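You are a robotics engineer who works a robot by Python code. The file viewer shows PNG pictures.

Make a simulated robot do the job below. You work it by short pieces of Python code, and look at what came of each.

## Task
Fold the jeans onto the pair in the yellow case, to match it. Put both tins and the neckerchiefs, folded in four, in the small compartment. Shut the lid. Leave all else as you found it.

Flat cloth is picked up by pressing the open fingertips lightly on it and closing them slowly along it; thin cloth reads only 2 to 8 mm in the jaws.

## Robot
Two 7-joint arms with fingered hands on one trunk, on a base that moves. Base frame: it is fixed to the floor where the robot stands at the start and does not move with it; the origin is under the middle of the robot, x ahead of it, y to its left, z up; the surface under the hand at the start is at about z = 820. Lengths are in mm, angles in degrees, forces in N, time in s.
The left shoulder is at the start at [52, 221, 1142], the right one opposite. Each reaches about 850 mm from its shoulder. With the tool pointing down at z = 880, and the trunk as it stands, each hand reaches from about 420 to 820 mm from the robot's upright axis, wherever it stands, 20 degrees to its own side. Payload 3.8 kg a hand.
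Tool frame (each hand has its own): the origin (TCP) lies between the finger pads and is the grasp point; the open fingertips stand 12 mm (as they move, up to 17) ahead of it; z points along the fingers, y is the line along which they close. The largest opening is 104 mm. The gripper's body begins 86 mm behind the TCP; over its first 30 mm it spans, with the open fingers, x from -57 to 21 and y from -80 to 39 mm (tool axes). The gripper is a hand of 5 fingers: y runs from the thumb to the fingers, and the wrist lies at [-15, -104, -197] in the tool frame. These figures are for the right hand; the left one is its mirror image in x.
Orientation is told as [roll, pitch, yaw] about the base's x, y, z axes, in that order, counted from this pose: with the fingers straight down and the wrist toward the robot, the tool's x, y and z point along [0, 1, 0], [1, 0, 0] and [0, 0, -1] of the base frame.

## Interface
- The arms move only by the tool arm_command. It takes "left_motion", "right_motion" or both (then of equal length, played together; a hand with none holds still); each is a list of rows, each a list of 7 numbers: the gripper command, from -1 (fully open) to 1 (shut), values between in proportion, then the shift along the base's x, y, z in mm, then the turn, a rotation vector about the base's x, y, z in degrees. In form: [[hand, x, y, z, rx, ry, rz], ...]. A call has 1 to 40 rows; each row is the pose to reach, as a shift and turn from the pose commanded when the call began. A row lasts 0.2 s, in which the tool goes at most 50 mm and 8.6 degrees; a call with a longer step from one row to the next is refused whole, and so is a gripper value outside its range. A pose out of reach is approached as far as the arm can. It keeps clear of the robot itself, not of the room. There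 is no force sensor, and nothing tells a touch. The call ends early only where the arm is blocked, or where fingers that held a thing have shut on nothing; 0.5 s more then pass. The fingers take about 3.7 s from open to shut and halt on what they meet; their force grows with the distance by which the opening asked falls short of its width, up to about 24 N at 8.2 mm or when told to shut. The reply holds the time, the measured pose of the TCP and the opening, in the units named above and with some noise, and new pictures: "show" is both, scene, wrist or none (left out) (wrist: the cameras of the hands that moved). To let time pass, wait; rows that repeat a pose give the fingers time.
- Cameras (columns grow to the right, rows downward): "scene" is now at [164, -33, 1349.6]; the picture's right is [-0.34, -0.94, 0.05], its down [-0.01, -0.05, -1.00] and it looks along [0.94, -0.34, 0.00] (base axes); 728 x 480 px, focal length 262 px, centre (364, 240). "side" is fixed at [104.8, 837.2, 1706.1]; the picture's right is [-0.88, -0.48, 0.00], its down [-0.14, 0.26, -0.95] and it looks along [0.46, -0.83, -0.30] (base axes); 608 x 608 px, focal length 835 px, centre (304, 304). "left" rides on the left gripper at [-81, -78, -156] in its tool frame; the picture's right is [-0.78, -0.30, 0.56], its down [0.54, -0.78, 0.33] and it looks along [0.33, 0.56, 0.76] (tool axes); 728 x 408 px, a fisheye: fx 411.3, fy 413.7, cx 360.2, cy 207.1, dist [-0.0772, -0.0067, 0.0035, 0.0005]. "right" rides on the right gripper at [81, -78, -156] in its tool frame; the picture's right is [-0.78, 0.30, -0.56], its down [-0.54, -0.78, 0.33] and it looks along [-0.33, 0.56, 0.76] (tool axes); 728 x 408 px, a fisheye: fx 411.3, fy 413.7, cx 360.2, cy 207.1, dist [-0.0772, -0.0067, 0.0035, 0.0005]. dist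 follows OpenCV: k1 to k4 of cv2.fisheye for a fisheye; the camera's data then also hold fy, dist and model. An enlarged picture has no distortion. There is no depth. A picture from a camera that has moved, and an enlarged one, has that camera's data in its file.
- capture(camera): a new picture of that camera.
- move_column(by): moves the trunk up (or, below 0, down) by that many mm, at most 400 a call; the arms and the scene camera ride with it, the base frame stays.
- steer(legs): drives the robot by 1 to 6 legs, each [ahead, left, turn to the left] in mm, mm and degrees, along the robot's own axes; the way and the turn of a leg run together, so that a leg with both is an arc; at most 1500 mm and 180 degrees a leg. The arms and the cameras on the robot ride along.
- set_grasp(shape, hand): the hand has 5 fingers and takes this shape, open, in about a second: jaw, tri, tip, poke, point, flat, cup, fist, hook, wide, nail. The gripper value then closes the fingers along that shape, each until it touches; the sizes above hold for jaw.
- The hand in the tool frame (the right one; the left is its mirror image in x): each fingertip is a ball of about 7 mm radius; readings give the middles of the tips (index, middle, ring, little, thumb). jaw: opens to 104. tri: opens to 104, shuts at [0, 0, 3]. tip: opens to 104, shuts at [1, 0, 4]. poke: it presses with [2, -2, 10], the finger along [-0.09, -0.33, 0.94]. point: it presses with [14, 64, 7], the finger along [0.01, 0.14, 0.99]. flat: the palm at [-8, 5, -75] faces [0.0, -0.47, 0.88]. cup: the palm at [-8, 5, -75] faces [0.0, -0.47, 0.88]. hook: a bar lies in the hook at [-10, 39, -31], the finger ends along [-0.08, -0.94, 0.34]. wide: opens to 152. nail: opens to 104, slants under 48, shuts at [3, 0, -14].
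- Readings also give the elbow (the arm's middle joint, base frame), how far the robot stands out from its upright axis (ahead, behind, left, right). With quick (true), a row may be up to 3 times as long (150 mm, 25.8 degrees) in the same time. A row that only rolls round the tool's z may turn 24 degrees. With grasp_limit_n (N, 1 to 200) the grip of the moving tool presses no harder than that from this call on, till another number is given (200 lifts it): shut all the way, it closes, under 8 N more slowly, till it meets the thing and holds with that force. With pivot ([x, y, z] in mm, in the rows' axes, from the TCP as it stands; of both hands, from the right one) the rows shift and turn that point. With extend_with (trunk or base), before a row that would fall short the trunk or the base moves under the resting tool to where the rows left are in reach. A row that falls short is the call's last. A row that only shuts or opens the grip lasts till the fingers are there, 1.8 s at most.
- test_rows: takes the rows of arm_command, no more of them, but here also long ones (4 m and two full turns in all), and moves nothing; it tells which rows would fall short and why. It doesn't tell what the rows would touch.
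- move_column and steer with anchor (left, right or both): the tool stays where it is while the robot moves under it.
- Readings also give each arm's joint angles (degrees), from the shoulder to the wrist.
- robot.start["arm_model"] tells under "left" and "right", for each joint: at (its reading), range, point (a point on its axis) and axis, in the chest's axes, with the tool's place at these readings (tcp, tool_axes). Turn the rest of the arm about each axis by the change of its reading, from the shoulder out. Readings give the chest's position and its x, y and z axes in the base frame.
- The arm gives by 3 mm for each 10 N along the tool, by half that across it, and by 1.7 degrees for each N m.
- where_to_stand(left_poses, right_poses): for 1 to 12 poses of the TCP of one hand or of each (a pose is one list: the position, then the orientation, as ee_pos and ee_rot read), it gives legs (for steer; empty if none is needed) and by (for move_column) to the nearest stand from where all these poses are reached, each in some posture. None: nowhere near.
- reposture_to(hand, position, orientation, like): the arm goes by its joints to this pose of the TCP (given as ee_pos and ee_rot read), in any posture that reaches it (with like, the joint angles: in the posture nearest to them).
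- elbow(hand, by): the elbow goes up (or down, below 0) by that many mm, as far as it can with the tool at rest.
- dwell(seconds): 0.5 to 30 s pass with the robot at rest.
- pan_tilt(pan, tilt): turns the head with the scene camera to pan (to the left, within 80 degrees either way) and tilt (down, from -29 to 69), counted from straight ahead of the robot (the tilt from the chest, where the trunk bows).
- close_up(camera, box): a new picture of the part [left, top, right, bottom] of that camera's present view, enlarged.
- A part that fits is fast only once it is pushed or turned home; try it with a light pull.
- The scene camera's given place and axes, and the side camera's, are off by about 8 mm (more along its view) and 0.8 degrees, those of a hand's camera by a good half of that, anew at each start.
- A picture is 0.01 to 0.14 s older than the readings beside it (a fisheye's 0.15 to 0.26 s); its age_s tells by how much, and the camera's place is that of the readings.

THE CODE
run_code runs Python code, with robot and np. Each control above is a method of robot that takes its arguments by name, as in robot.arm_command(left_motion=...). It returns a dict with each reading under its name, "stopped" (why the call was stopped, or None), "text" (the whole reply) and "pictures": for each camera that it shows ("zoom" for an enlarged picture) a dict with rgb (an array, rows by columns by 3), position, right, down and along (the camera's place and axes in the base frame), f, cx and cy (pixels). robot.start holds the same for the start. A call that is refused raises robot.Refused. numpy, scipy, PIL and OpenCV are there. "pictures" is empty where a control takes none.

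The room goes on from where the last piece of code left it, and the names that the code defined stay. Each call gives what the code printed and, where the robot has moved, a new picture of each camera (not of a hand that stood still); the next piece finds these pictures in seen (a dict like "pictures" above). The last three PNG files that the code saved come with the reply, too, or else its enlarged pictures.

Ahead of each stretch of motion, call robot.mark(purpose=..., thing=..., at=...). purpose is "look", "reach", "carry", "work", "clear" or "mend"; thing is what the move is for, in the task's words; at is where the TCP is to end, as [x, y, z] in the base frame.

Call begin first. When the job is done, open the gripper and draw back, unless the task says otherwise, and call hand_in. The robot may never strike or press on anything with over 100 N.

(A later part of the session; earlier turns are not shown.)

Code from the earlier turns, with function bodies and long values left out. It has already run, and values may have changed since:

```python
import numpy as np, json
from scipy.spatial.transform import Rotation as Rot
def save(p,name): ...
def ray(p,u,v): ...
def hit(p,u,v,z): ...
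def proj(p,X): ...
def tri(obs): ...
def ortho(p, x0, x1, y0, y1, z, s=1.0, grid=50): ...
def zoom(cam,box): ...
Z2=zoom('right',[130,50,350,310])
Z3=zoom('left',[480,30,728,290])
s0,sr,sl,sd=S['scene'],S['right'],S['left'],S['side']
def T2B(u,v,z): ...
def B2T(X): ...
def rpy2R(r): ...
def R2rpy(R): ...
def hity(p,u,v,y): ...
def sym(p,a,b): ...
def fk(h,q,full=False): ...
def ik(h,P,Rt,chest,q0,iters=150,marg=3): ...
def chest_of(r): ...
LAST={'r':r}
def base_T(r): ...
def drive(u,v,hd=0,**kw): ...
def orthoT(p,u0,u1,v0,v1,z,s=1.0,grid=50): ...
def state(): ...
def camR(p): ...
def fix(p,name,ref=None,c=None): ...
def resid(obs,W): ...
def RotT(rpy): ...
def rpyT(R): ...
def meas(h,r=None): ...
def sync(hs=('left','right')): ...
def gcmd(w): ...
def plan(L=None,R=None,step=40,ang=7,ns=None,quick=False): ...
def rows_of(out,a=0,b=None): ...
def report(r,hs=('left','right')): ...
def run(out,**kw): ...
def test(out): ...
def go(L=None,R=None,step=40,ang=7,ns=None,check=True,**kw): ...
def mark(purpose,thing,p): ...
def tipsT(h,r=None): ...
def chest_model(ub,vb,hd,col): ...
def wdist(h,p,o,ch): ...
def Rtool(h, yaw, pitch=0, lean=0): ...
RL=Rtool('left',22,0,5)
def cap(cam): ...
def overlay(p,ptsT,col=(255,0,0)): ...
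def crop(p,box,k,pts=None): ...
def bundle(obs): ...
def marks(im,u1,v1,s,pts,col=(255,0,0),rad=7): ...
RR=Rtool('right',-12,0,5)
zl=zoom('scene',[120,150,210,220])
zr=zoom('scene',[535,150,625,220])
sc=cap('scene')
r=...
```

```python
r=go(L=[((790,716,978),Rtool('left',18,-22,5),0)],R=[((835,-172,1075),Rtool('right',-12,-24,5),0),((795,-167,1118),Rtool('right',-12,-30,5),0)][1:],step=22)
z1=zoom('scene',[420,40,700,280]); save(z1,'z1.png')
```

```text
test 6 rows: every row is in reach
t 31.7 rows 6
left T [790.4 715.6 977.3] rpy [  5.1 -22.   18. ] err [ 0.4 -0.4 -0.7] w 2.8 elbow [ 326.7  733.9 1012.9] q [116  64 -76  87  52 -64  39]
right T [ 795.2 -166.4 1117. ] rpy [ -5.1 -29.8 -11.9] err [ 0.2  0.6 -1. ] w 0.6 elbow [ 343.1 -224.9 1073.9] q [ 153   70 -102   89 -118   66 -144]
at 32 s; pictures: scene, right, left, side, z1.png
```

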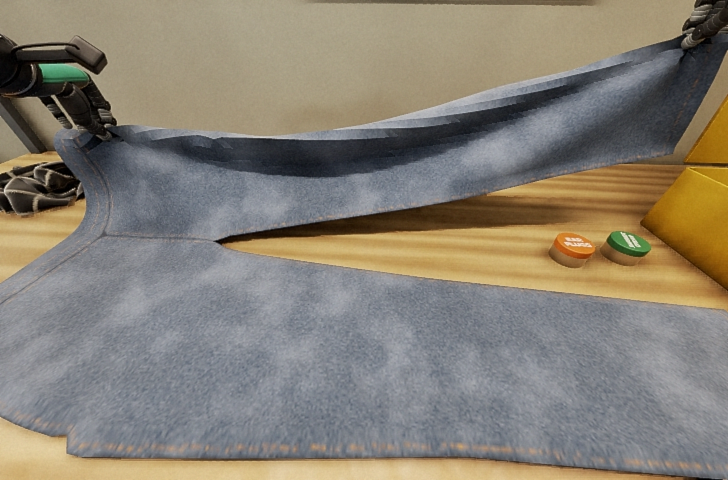

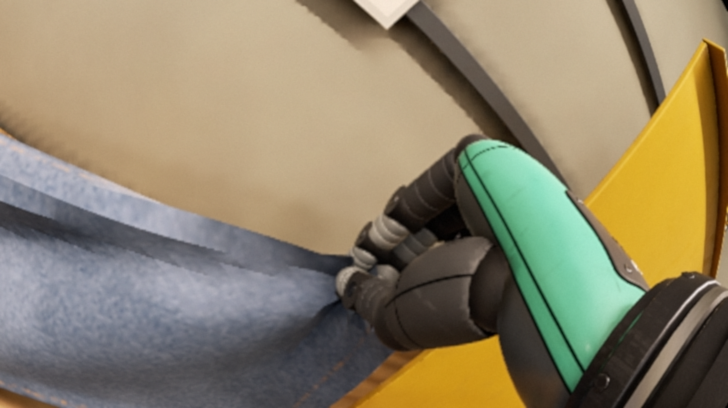

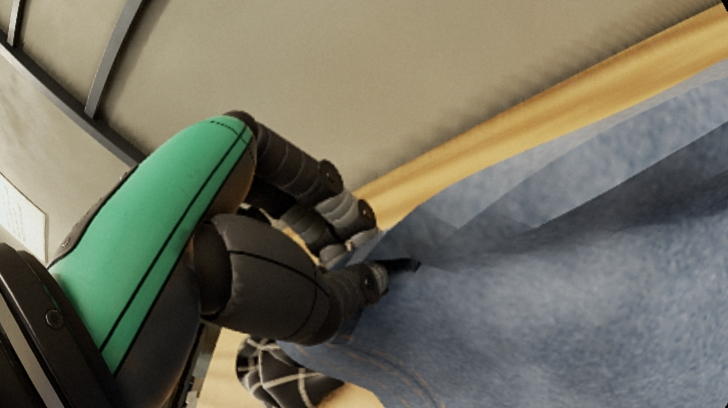

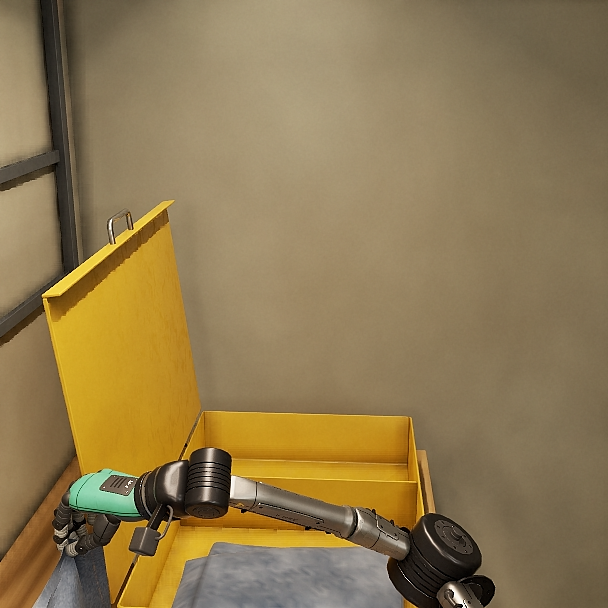

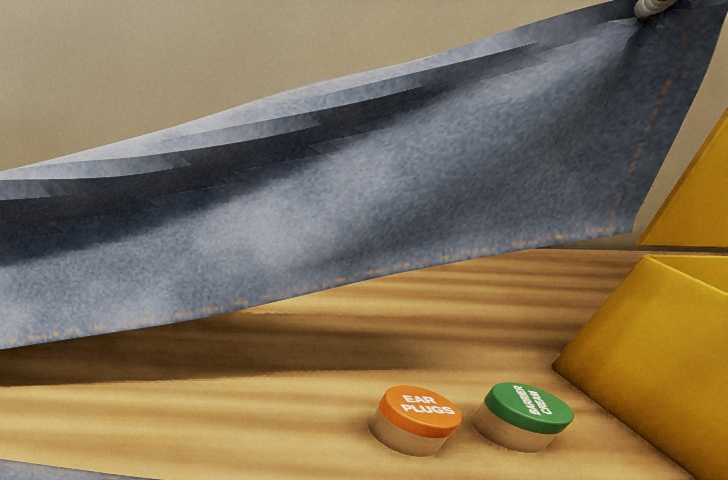

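```python
mark('work','jeans',(605,-167,1118))
r=drive(-86,247,4); sync(); report(r)
```

```text
base T [-83.5 243.    4.2] stopped None
left T [600.  717.9 978.4] rpy [  5.  -22.   18.2] err [0. 0. 0.] w 2.2 elbow [ 137.   733.7 1012.9] q [116  65 -76  87  52 -64  39]
right T [ 608.2 -164.7 1118.1] rpy [ -5.  -30.  -11.7] err [0. 0. 0.] w 0.6 elbow [ 156.6 -225.2 1072.9] q [ 153   70 -102   89 -118   66 -144]
at 35 s; pictures: scene, right, left, side
```

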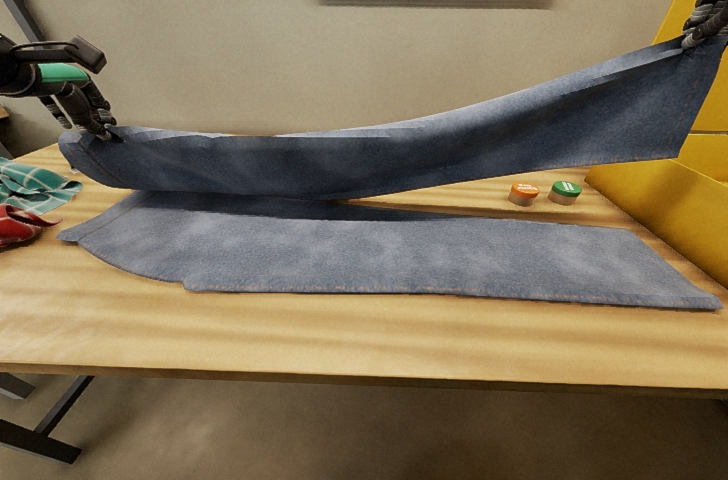

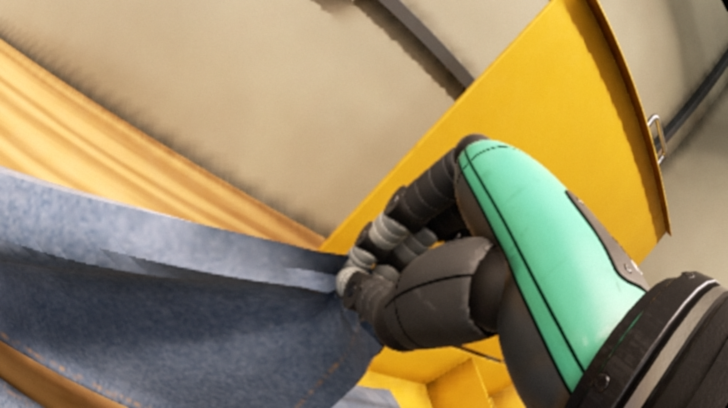

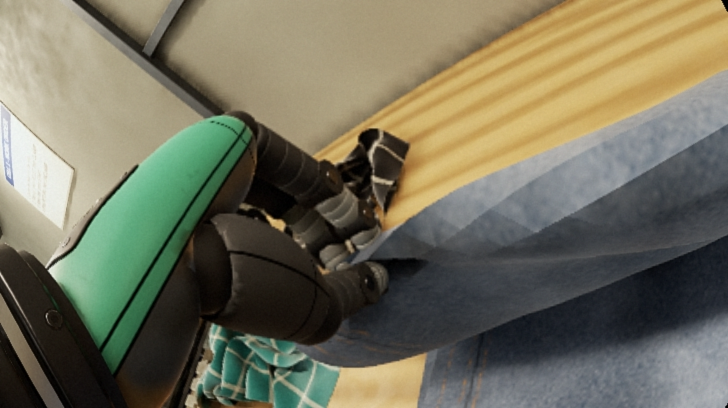

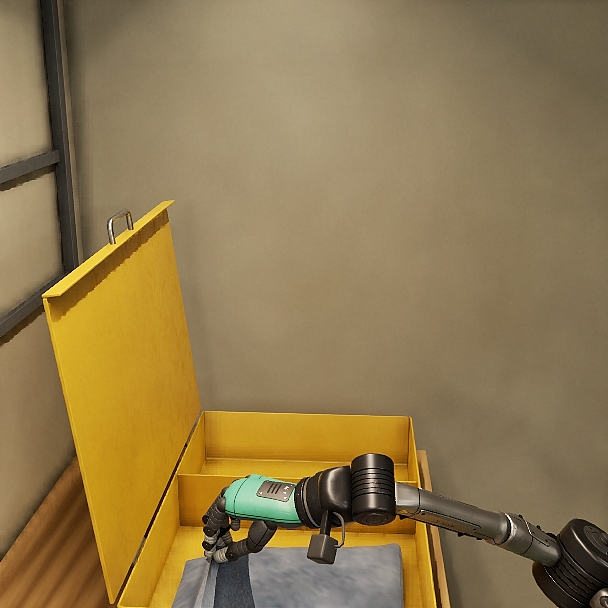

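```python
def hitT(p,u,v,axis,val):
    d=B2T(ray(p,u,v)); o=B2T(p['position']); return o+d*(val-o[axis])/d[axis]
sc=cap('scene')
print('hem inner corner',hitT(sc,678,158,0,612),'near inner',B2T(hit(sc,628,229,833)),'near outer',B2T(hit(sc,721,302,836)),'waist',B2T(hit(sc,56,237,836)))
mark('work','jeans',(468,-180,856))
r=go(L=[((580,717,955),None,0),((560,717,928),Rtool('left',14,-28,3),0)],R=[((590,-174,1030),None,0),((560,-180,950),Rtool('right',-8,-32,3),0)],step=[24,18])
```

```text
hem inner corner [ 612.  -269.   954.5] near inner [ 568.2 -230.9  833. ] near outer [ 397.8 -231.8  836. ] waist [493.1 804.5 836. ]
test 9 rows: every row is in reach
t 39.8 rows 9
left T [561.6 715.5 926.6] rpy [  3.4 -28.   13.6] err [ 1.6 -1.5 -1.4] w 2.2 elbow [ 68.3 759.1 993. ] q [107  80 -77 104  47 -50  47]
right T [ 561.9 -180.2  948.4] rpy [ -3.  -31.9  -7.9] err [ 1.9 -0.2 -1.6] w 0.6 elbow [  66.8 -261.5  983.9] q [ 139   95 -106  114 -132   48 -135]
at 40 s; pictures: scene, right, left, side
```

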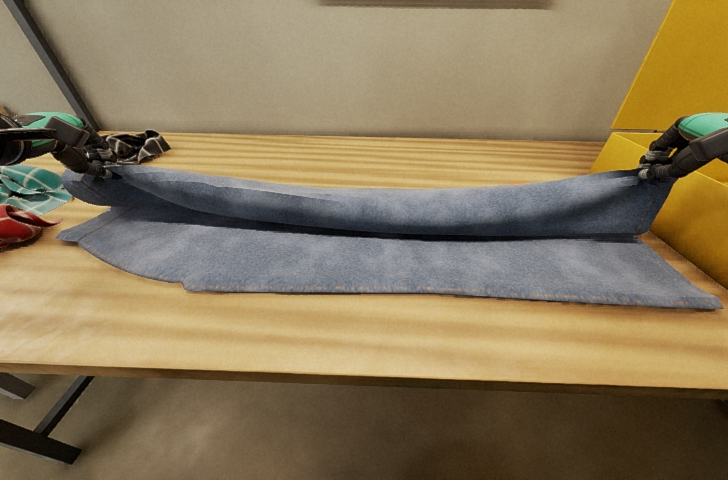

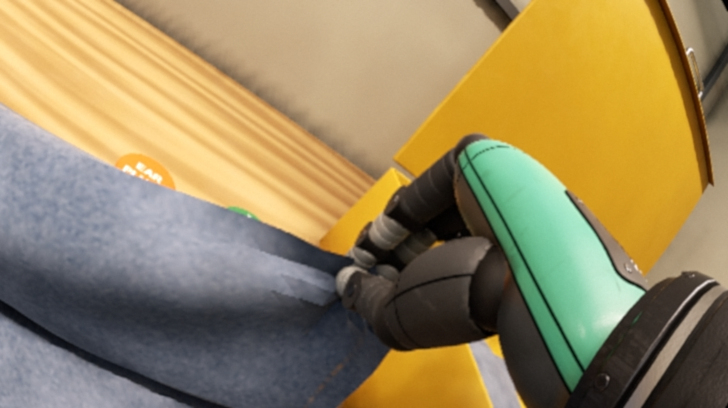

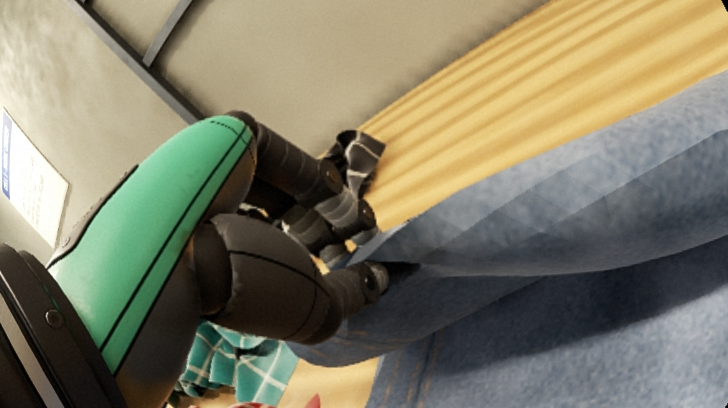

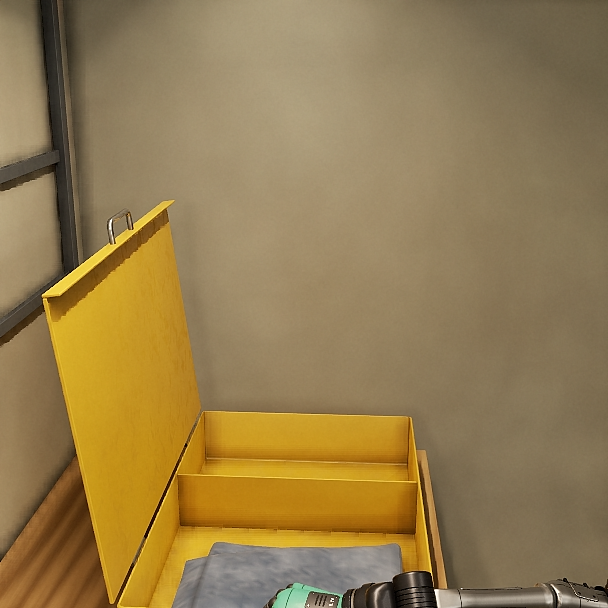

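```python
z1=zoom('scene',[540,140,728,270]); save(z1,'z1.png')
z2=zoom('scene',[50,130,300,300]); save(z2,'z2.png')
z3=zoom('right',[0,100,420,408]); save(z3,'z3.png')
```

```text
at 41 s; pictures: z1.png, z2.png, z3.png
```

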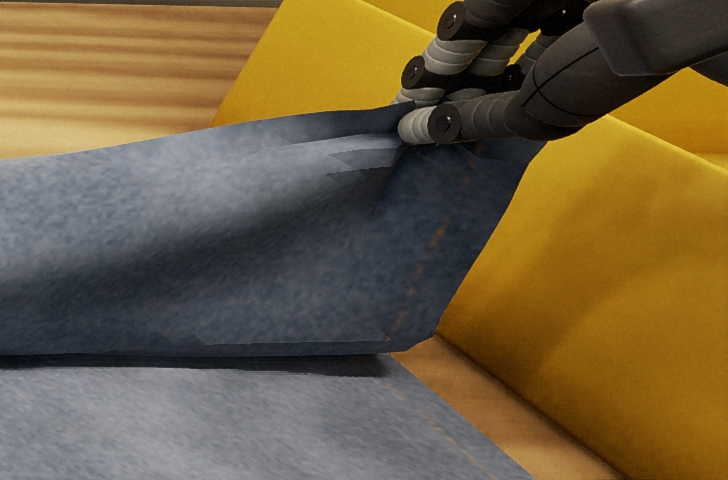

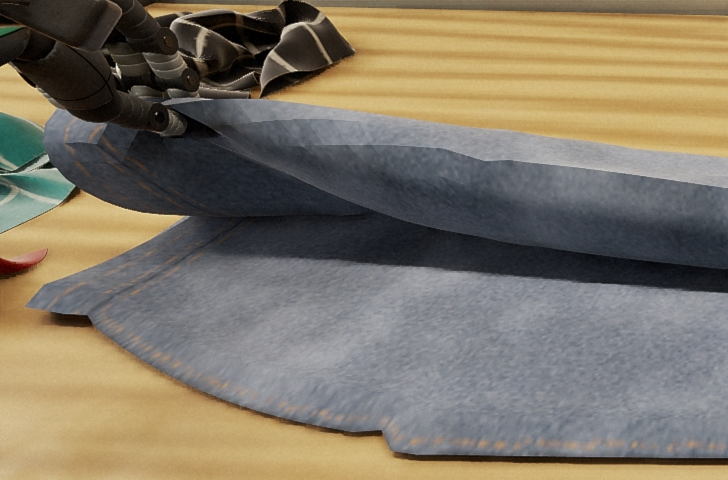

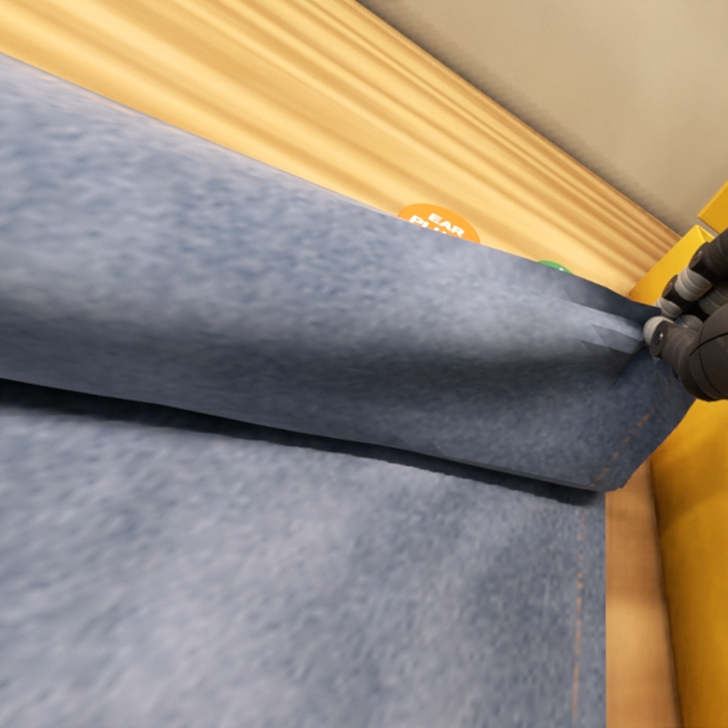

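```python
r=go(L=[((520,722,905),Rtool('left',12,-42,3),0)],R=[((470,-186,925),Rtool('right',-6,-44,3),0)],step=20)
```

```text
test 5 rows: every row is in reach
t 42.2 rows 5
left T [521.7 720.4 904.3] rpy [  3.1 -41.8  11.7] err [ 1.7 -1.6 -0.7] w 1.2 elbow [ -4.  765.4 991.9] q [100  94 -81 118  17 -35  74]
right T [ 471.8 -184.6  924.5] rpy [ -3.  -44.   -5.7] err [ 1.8  1.4 -0.5] w 0.6 elbow [ -51.6 -236.3  909.2] q [ 142  123 -111  134 -146   36 -136]
at 42 s; pictures: scene, right, left, side
```

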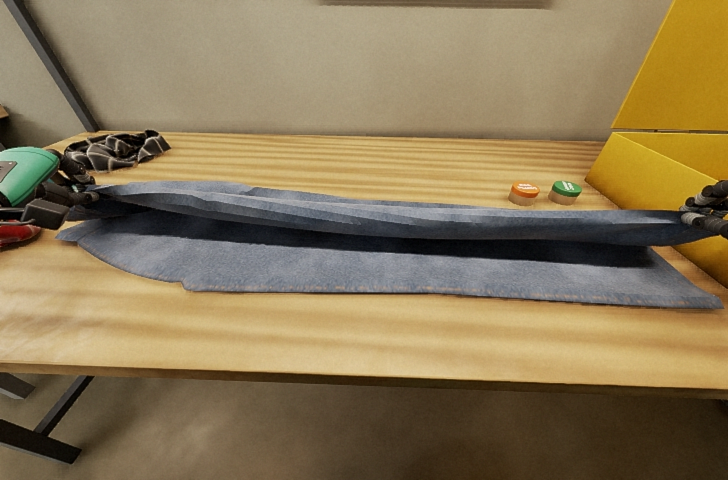

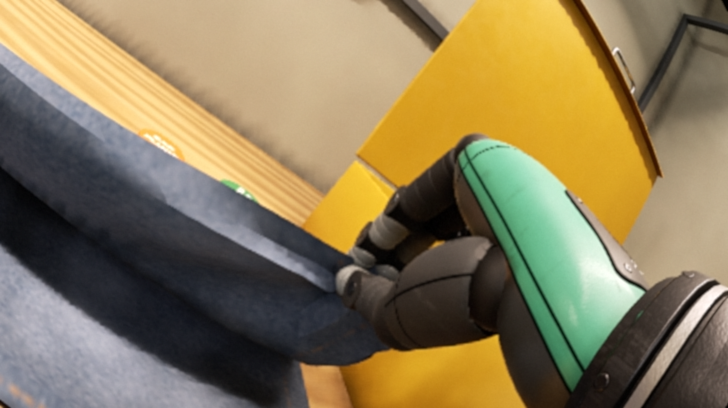

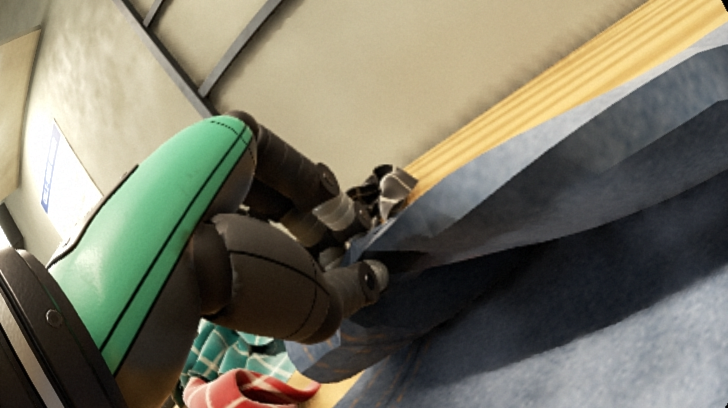

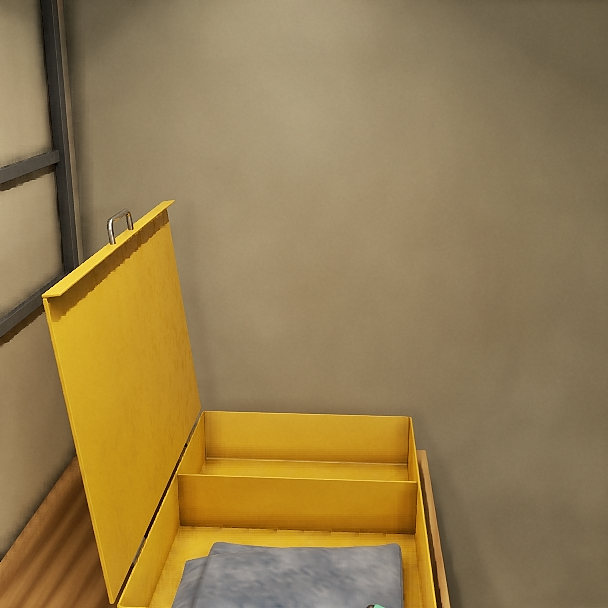

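```python
r=go(L=[((503,722,880),None,0),((494,720,860),Rtool('left',10,-40,3),0)],R=[((432,-186,895),Rtool('right',-6,-38,3),0),((410,-186,858),Rtool('right',-6,-32,3),0)],step=15)
z1=zoom('scene',[60,150,400,320]); save(z1,'z1.png')
```

```text
test 7 rows: every row is in reach
t 45.5 rows 7
left T [495.7 719.  858.7] rpy [  3.1 -39.9   9.9] err [ 1.7 -1.  -1.3] w 0.9 elbow [-25.8 763.6 994.1] q [ 96  98 -85 121   8 -31  82]
right T [ 412.3 -185.   857.1] rpy [ -3.  -32.2  -5.9] err [ 2.3  1.  -0.9] w 0.6 elbow [-103.7 -215.2  919.1] q [ 130  132 -107  140 -134   37 -146]
at 46 s; pictures: scene, right, left, side, z1.png
```

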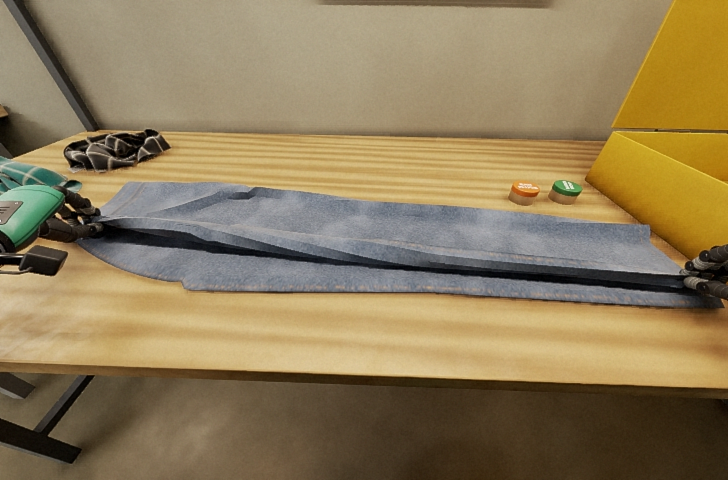

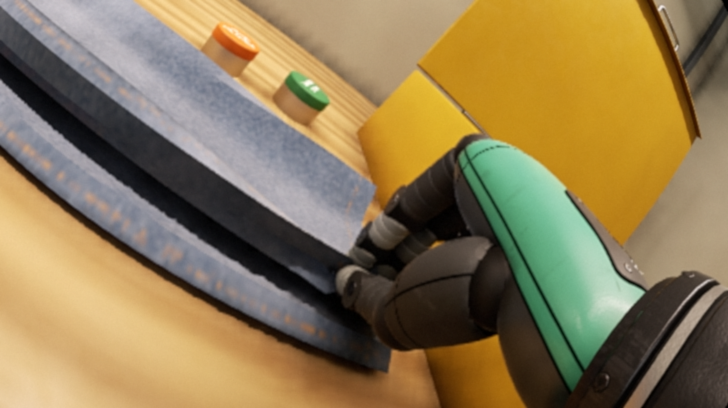

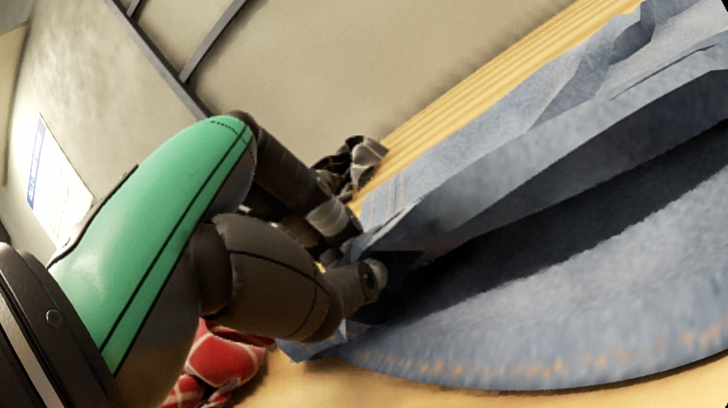

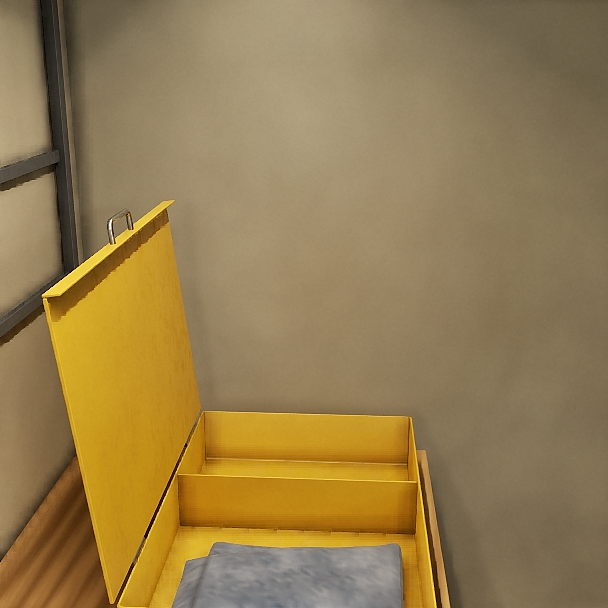

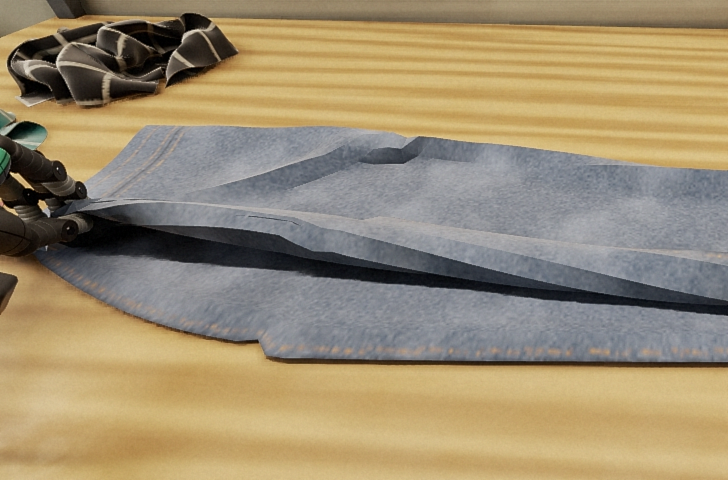

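```python
mark('clear','jeans',(390,-180,960))
r=go(L=[((494,716,868),None,36),((470,716,885),Rtool('left',10,-33,2),46),((450,716,980),Rtool('left',10,-15,0),60)],
     R=[((410,-182,866),None,36),((395,-182,885),Rtool('right',-6,-24,2),46),((395,-175,980),Rtool('right',-6,-12,0),60)],ns=[6,3,4])
sc=cap('scene'); save(orthoT(sc,300,800,-300,900,838,1.1),'o1.png')
```

```text
test 13 rows: every row is in reach
t 49.0 rows 13
left T [451.1 715.7 979.9] rpy [  0.1 -15.1   9.7] err [ 1.1 -0.3 -0.1] w 60.5 elbow [   6.8  764.8 1002.9] q [104  91 -58 110  77 -67  27]
right T [ 396.  -174.5  979.7] rpy [  0.  -12.2  -6.1] err [ 1.   0.5 -0.3] w 58.9 elbow [ -11.9 -256.9  971. ] q [ 130  110  -75  126  -97   78 -155]
at 49 s; pictures: scene, right, left, side, o1.png
```

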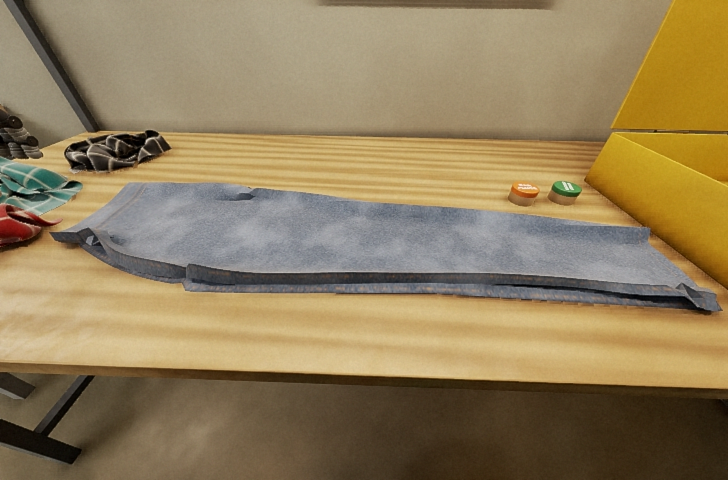

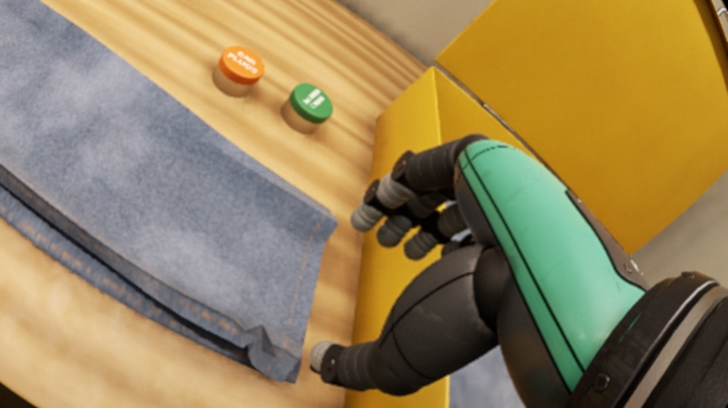

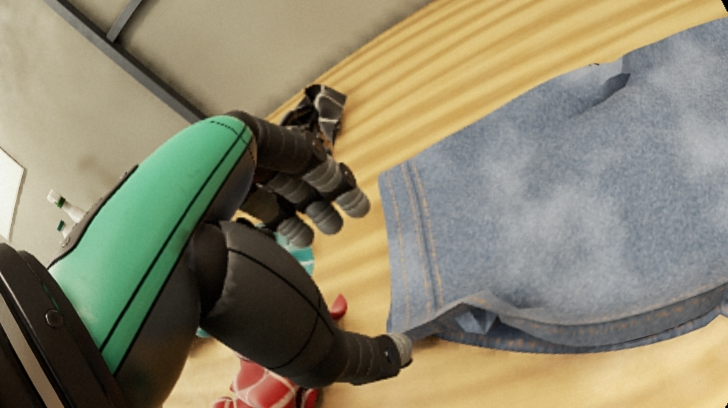

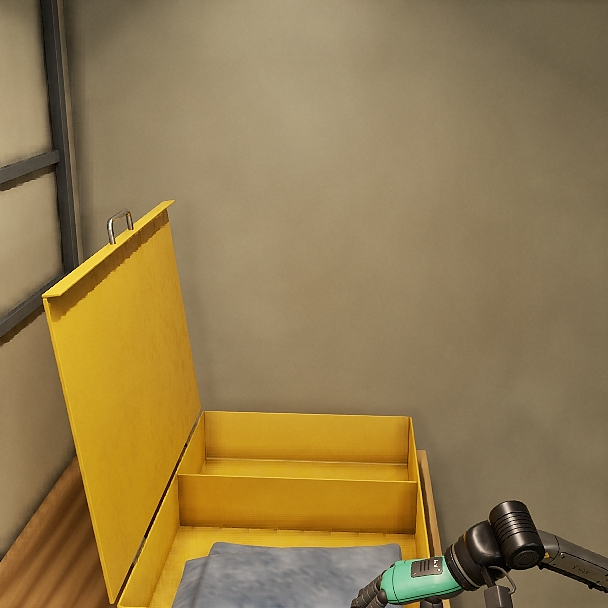

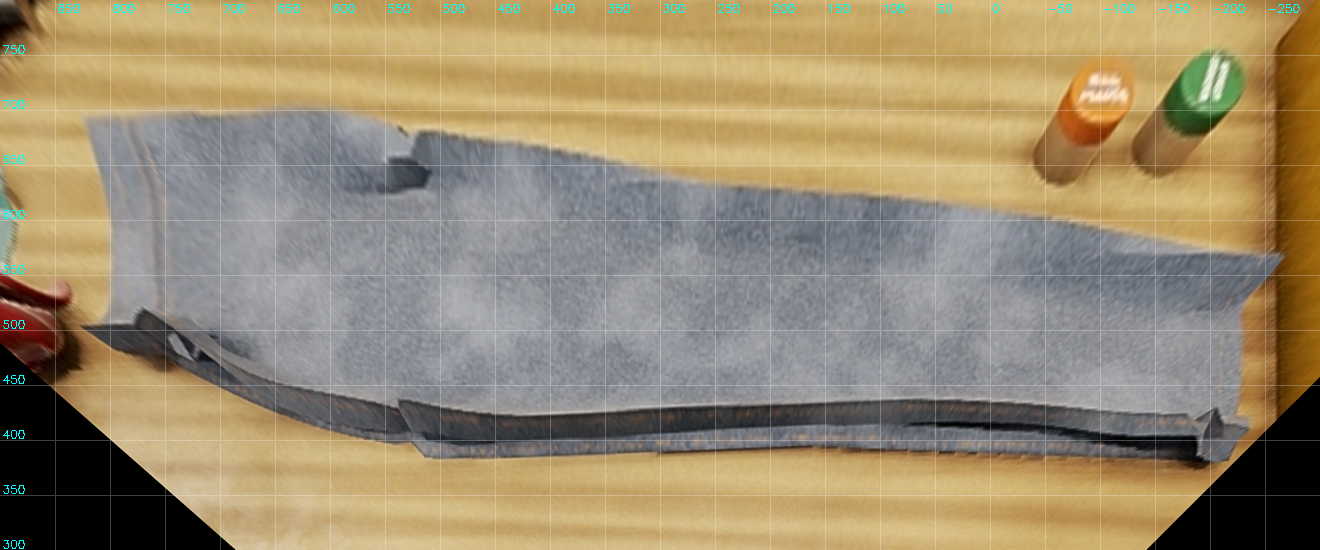

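```python
z1=zoom('right',[150,170,380,400]); save(z1,'z1.png')
z2=zoom('left',[360,140,620,380]); save(z2,'z2.png')
z3=zoom('scene',[580,210,728,320]); save(z3,'z3.png')
cl,cr=cap('left'),cap('right')
for nme,o in {'hemIn':[(cr,336,222),(sc,650,228)],'hemOut':[(cr,295,382),(sc,721,309)],'waistC':[(cl,380,173),(sc,127,183)],'crotch':[(cl,627,73),(sc,253,196)]}.items():
    X,e=tri(o); print(nme,B2T(X),e)
```

```text
hemIn [ 533.1 -223.9  862.1] [0.8, 0.8]
hemOut [ 388.6 -227.2  831.4] [0.1, 0.1]
waistC [661.2 790.1 856.6] [4.1, 4.1]
crotch [640.6 509.6 840.9] [0.8, 0.8]
at 49 s; pictures: z1.png, z2.png, z3.png
```

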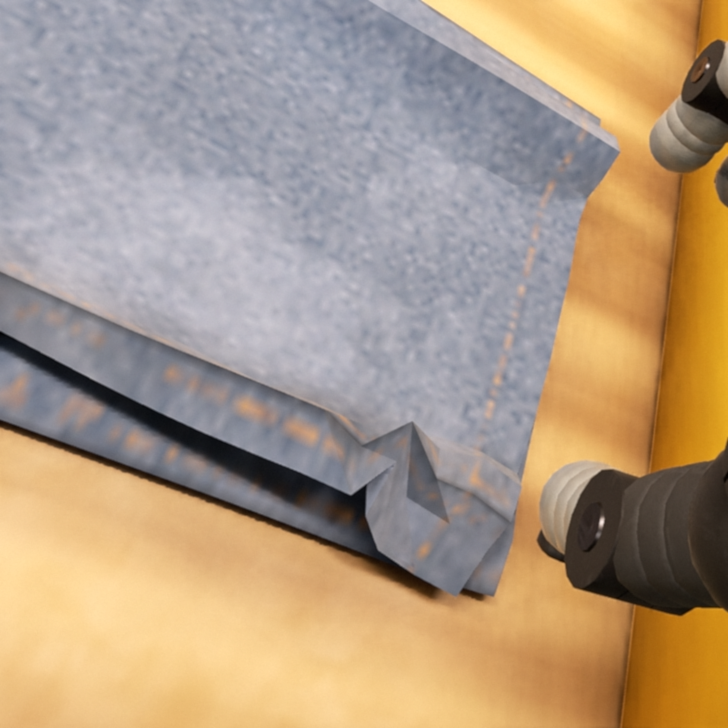

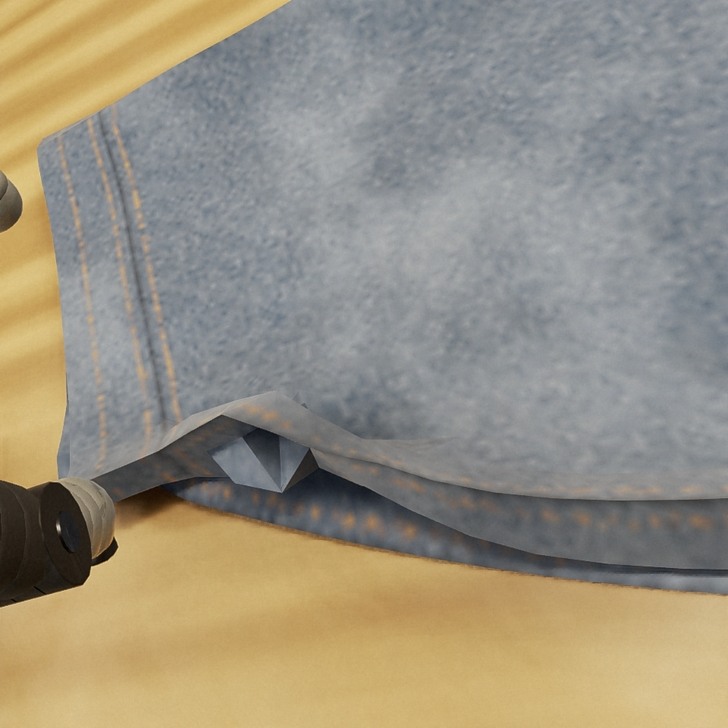

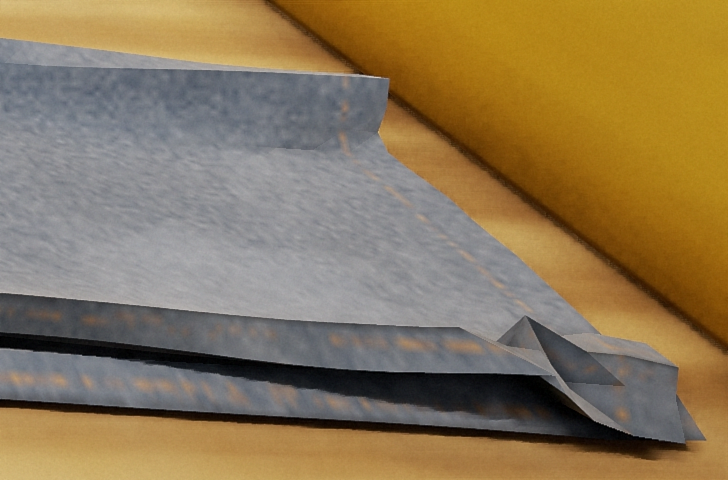

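```python
def follow(h,ch,wps,q0=None,n=6,show=True):
    q=np.array(state()[h+'_joint angles'] if q0 is None else q0,float)
    p,Rm=fk(h,q); p=ch[0]+ch[1]@p; Rm=ch[1]@Rm; worst=0
    for P,Rn in wps:
        Pn=T2B(*P); rv=Rot.from_matrix(Rn@Rm.T).as_rotvec()
        for s in np.linspace(0,1,n+1)[1:]:
            q,e=ik(h,p+(Pn-p)*s,Rot.from_rotvec(rv*s).as_matrix()@Rm,ch,q,60); worst=max(worst,e)
        p,Rm=Pn,Rn
        if show: print('  ',P,'e%.0f'%e,np.round(q).astype(int),'elbow',B2T(ch[0]+ch[1]@fk(h,q,True)[2][3]).round())
    return q,worst
for vb,hd in [(30,0),(90,-12)]:
    print(vb,hd); ch=chest_model(45,vb,hd,0)
    follow('left',ch,[((500,0,1000),Rtool('left',-70)),((478,-196,835),Rtool('left',-90,2)),((500,90,1120),Rtool('left',-88,-30)),((535,390,860),Rtool('left',-80,-40))])
```

```text
30 0
   (500, 0, 1000) e0 [ 93  36 -75 108  89 -65   2] elbow [ 350.  399. 1127.]
   (478, -196, 835) e0 [ 81  -3 -87  71  84 -54 -20] elbow [ 375.  208. 1058.]
   (500, 90, 1120) e0 [ 79  54 -50 105 128 -64 -42] elbow [ 283.  473. 1096.]
   (535, 390, 860) e0 [  47   61  -44   56  149  -90 -104] elbow [ 212.  497. 1031.]
90 -12
   (500, 0, 1000) e0 [ 93  42 -75 113  83 -66  14] elbow [ 408.  418. 1128.]
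   (478, -196, 835) e0 [ 81   2 -86  71  80 -53 -12] elbow [ 413.  220. 1059.]
   (500, 90, 1120) e0 [ 78  67 -50 116 126 -54 -34] elbow [ 325.  523. 1112.]
   (535, 390, 860) e39 [ 133  103 -144   91  161  -68 -107] elbow [ 175.  583. 1095.]
at 49 s; pictures: none, as the robot has not moved
```

```python
mark('reach','jeans hem',(478,-196,835))
r=robot.move_column(by=130); LAST['r']=r; print(r['stopped'])
r=drive(45,35,0)
r=robot.pan_tilt(pan=0,tilt=42); LAST['r']=r; sync(); report(r)
sc=cap('scene'); save(orthoT(sc,300,800,-300,900,836,1.1),'o1.png')
z1=zoom('scene',[440,170,600,330]); save(z1,'z1.png')
```

```text
None
base T [43.4 33.8 -0.3] stopped None
left T [ 612.5  469.1 1109.4] rpy [ -0.  -15.1   5.5] err [0. 0. 0.] w 60.5 elbow [ 175.   540.8 1122.1] q [ 66  78 -31 102  67 -70  24]
right T [ 491.9 -415.6 1109.5] rpy [  0.  -12.  -10.3] err [0. 0. 0.] w 58.9 elbow [  33.9 -464.  1203.1] q [  69  111  -42  120  -94   58 -150]
at 55 s; pictures: scene, right, left, side, o1.png, z1.png
```

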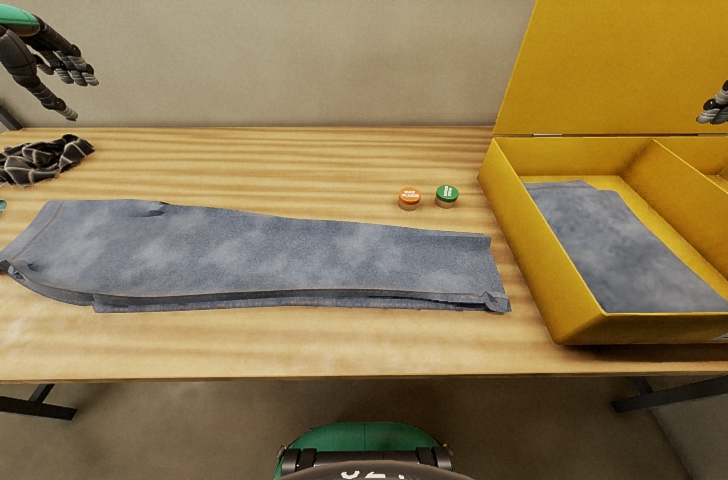

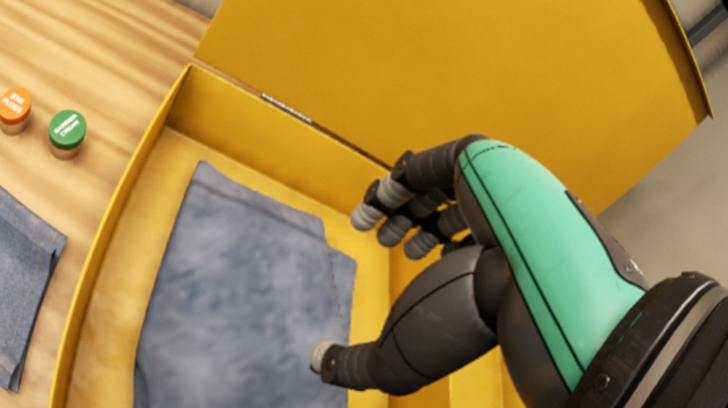

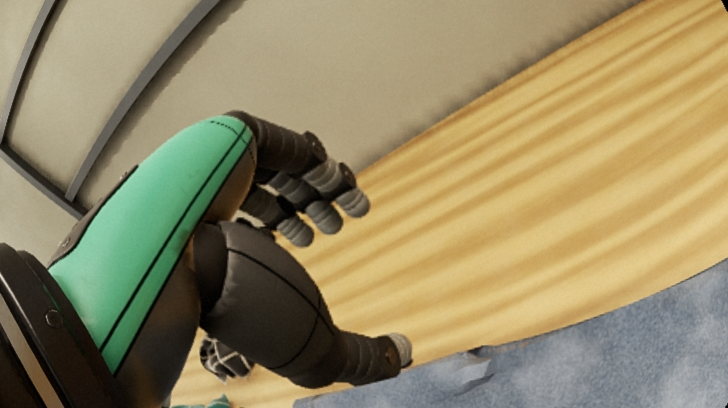

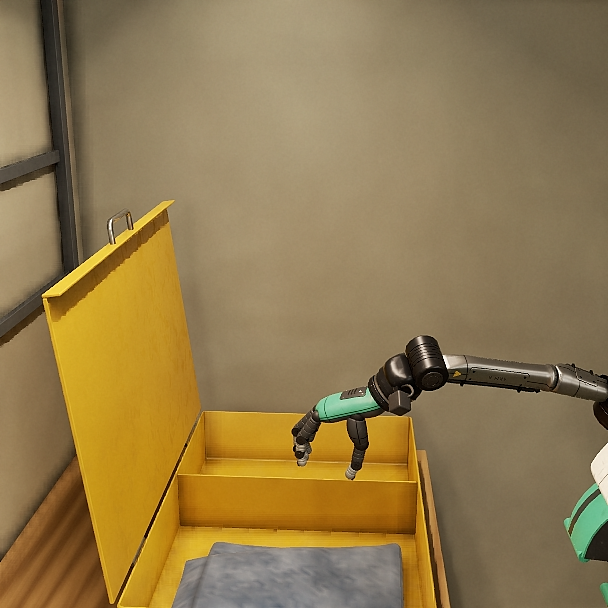

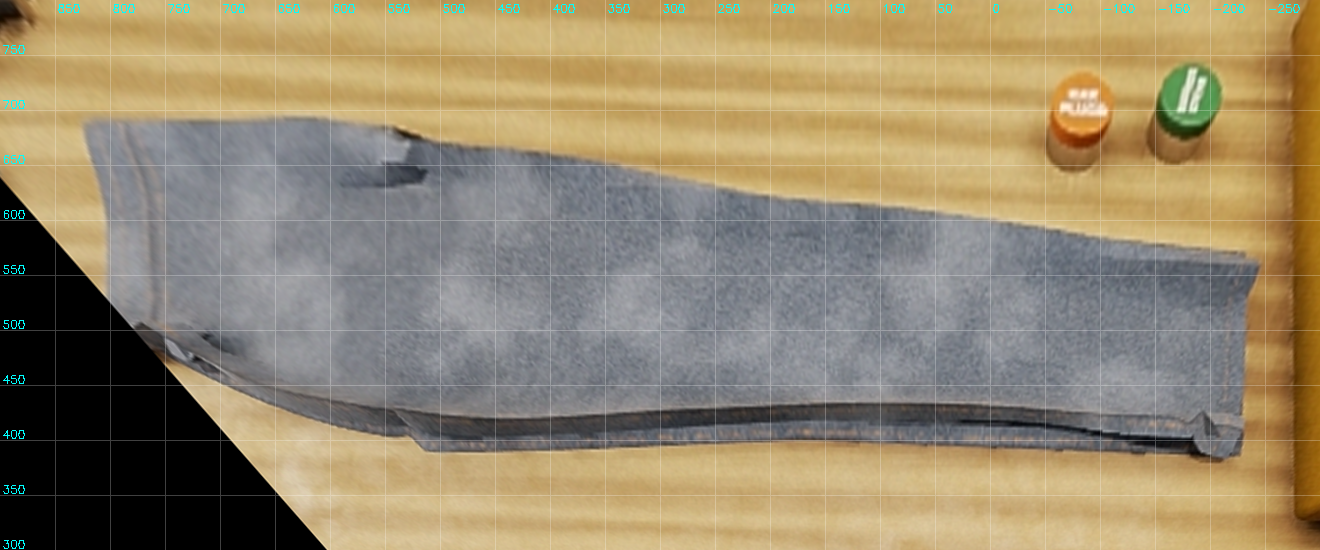

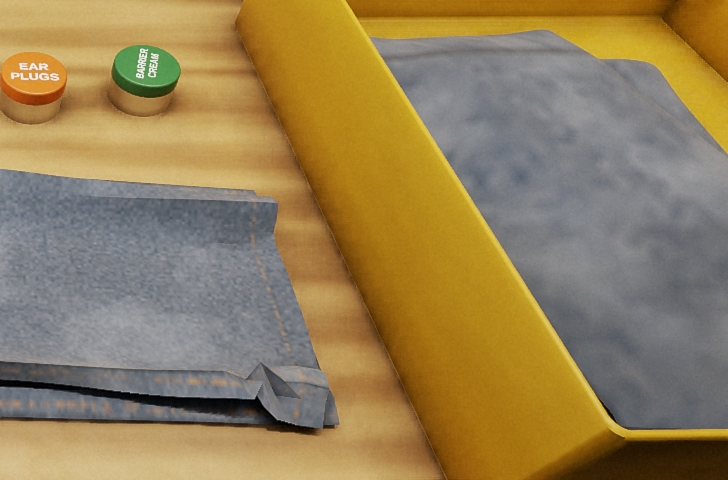

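```python
cr=cap('right')
z1=zoom('right',[0,215,110,400]); save(z1,'z1.png')
z2=zoom('right',[120,140,380,400]); save(z2,'z2.png')
for nme,o in {'mWaistL':[(cr,201,160),(fix(Z2,'right',sr),253,116),(fix(Z3,'left',sl),62,431)],'mWaistR':[(cr,323,217),(fix(Z2,'right',sr),497,193),(sc,582,180)],'mFarR':[(cr,356,260),(sc,616,191),(fix(Z2,'right',sr),565,258)]}.items():
    X,e=tri(o); print(nme,B2T(X),e)
save(np.hstack([orthoT(fix(Z2,'right',sr),320,800,-700,-270,846,1.5),orthoT(fix(Z3,'left',sl),320,800,-700,-270,846,1.5)]),'o1.png')
```

```text
mWaistL [ 743.8 -353.8  847.3] [1.3, 1.5, 0.2]
mWaistR [ 747.5 -542.8  845.8] [3.2, 1.6, 1.6]
mFarR [ 704.  -605.9  844.1] [3.4, 2.0, 1.4]
at 55 s; pictures: z1.png, z2.png, o1.png
```

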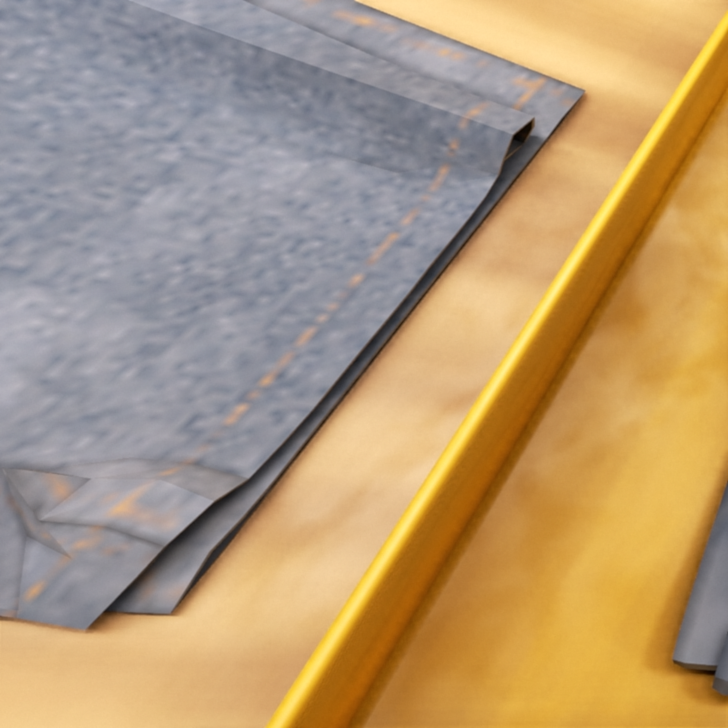

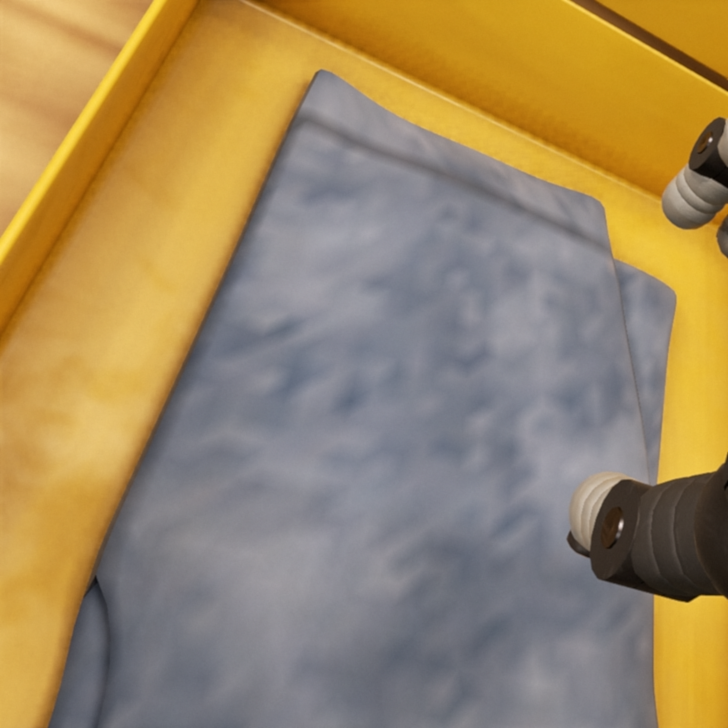

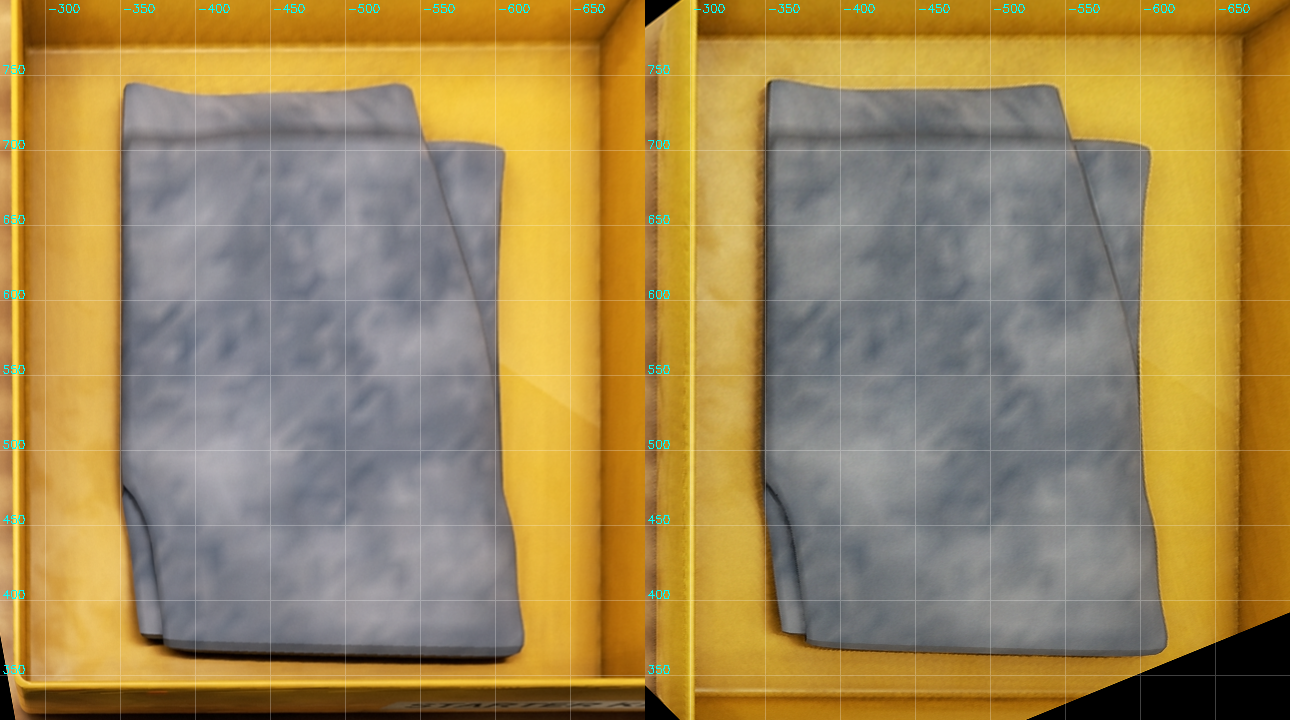

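```python
crz=fix(z1,'right',robot.capture(camera='right')['pictures']['right'])
print('bottom hem edge',[B2T(hit(crz,u,v,823)) for u,v in[(584,92),(380,345),(175,612)]])
RH=Rtool('left',-90,2)
mark('reach','jeans hem',(470,-197,835))
r=go(L=[((520,60,1020),Rtool('left',-60,-5),70),((475,-160,920),Rtool('left',-88,1),80),((470,-195,872),RH,80)],step=[48,42,22])
print(tipsT('left'))
cl,cr=cap('left'),cap('right')
save(np.hstack([marks(orthoT(cl,350,620,-320,-80,824,2.4,25),620,-80,2.4,tipsT('left')),marks(orthoT(cr,350,620,-320,-80,824,2.4,25),620,-80,2.4,tipsT('left'))]),'o1.png')
```

```text
bottom hem edge [array([ 579.1, -235.9,  823. ]), array([ 466.1, -231.8,  823. ]), array([ 389.7, -231.1,  823. ])]
test 19 rows: every row is in reach
t 58.9 rows 19
left T [ 469.8 -195.2  871.4] rpy [ -0.2   2.3 -89.8] err [-0.2 -0.2 -0.6] w 81.8 elbow [ 370.   209.1 1047.9] q [ 78  -4 -78  74  77 -63 -17]
[[ 464.1 -241.7  865.3]
 [ 480.1 -242.5  866.1]
 [ 498.1 -243.4  869.5]
 [ 510.9 -241.   882.6]
 [ 470.  -146.8  869.6]]
at 59 s; pictures: scene, left, side, o1.png
```

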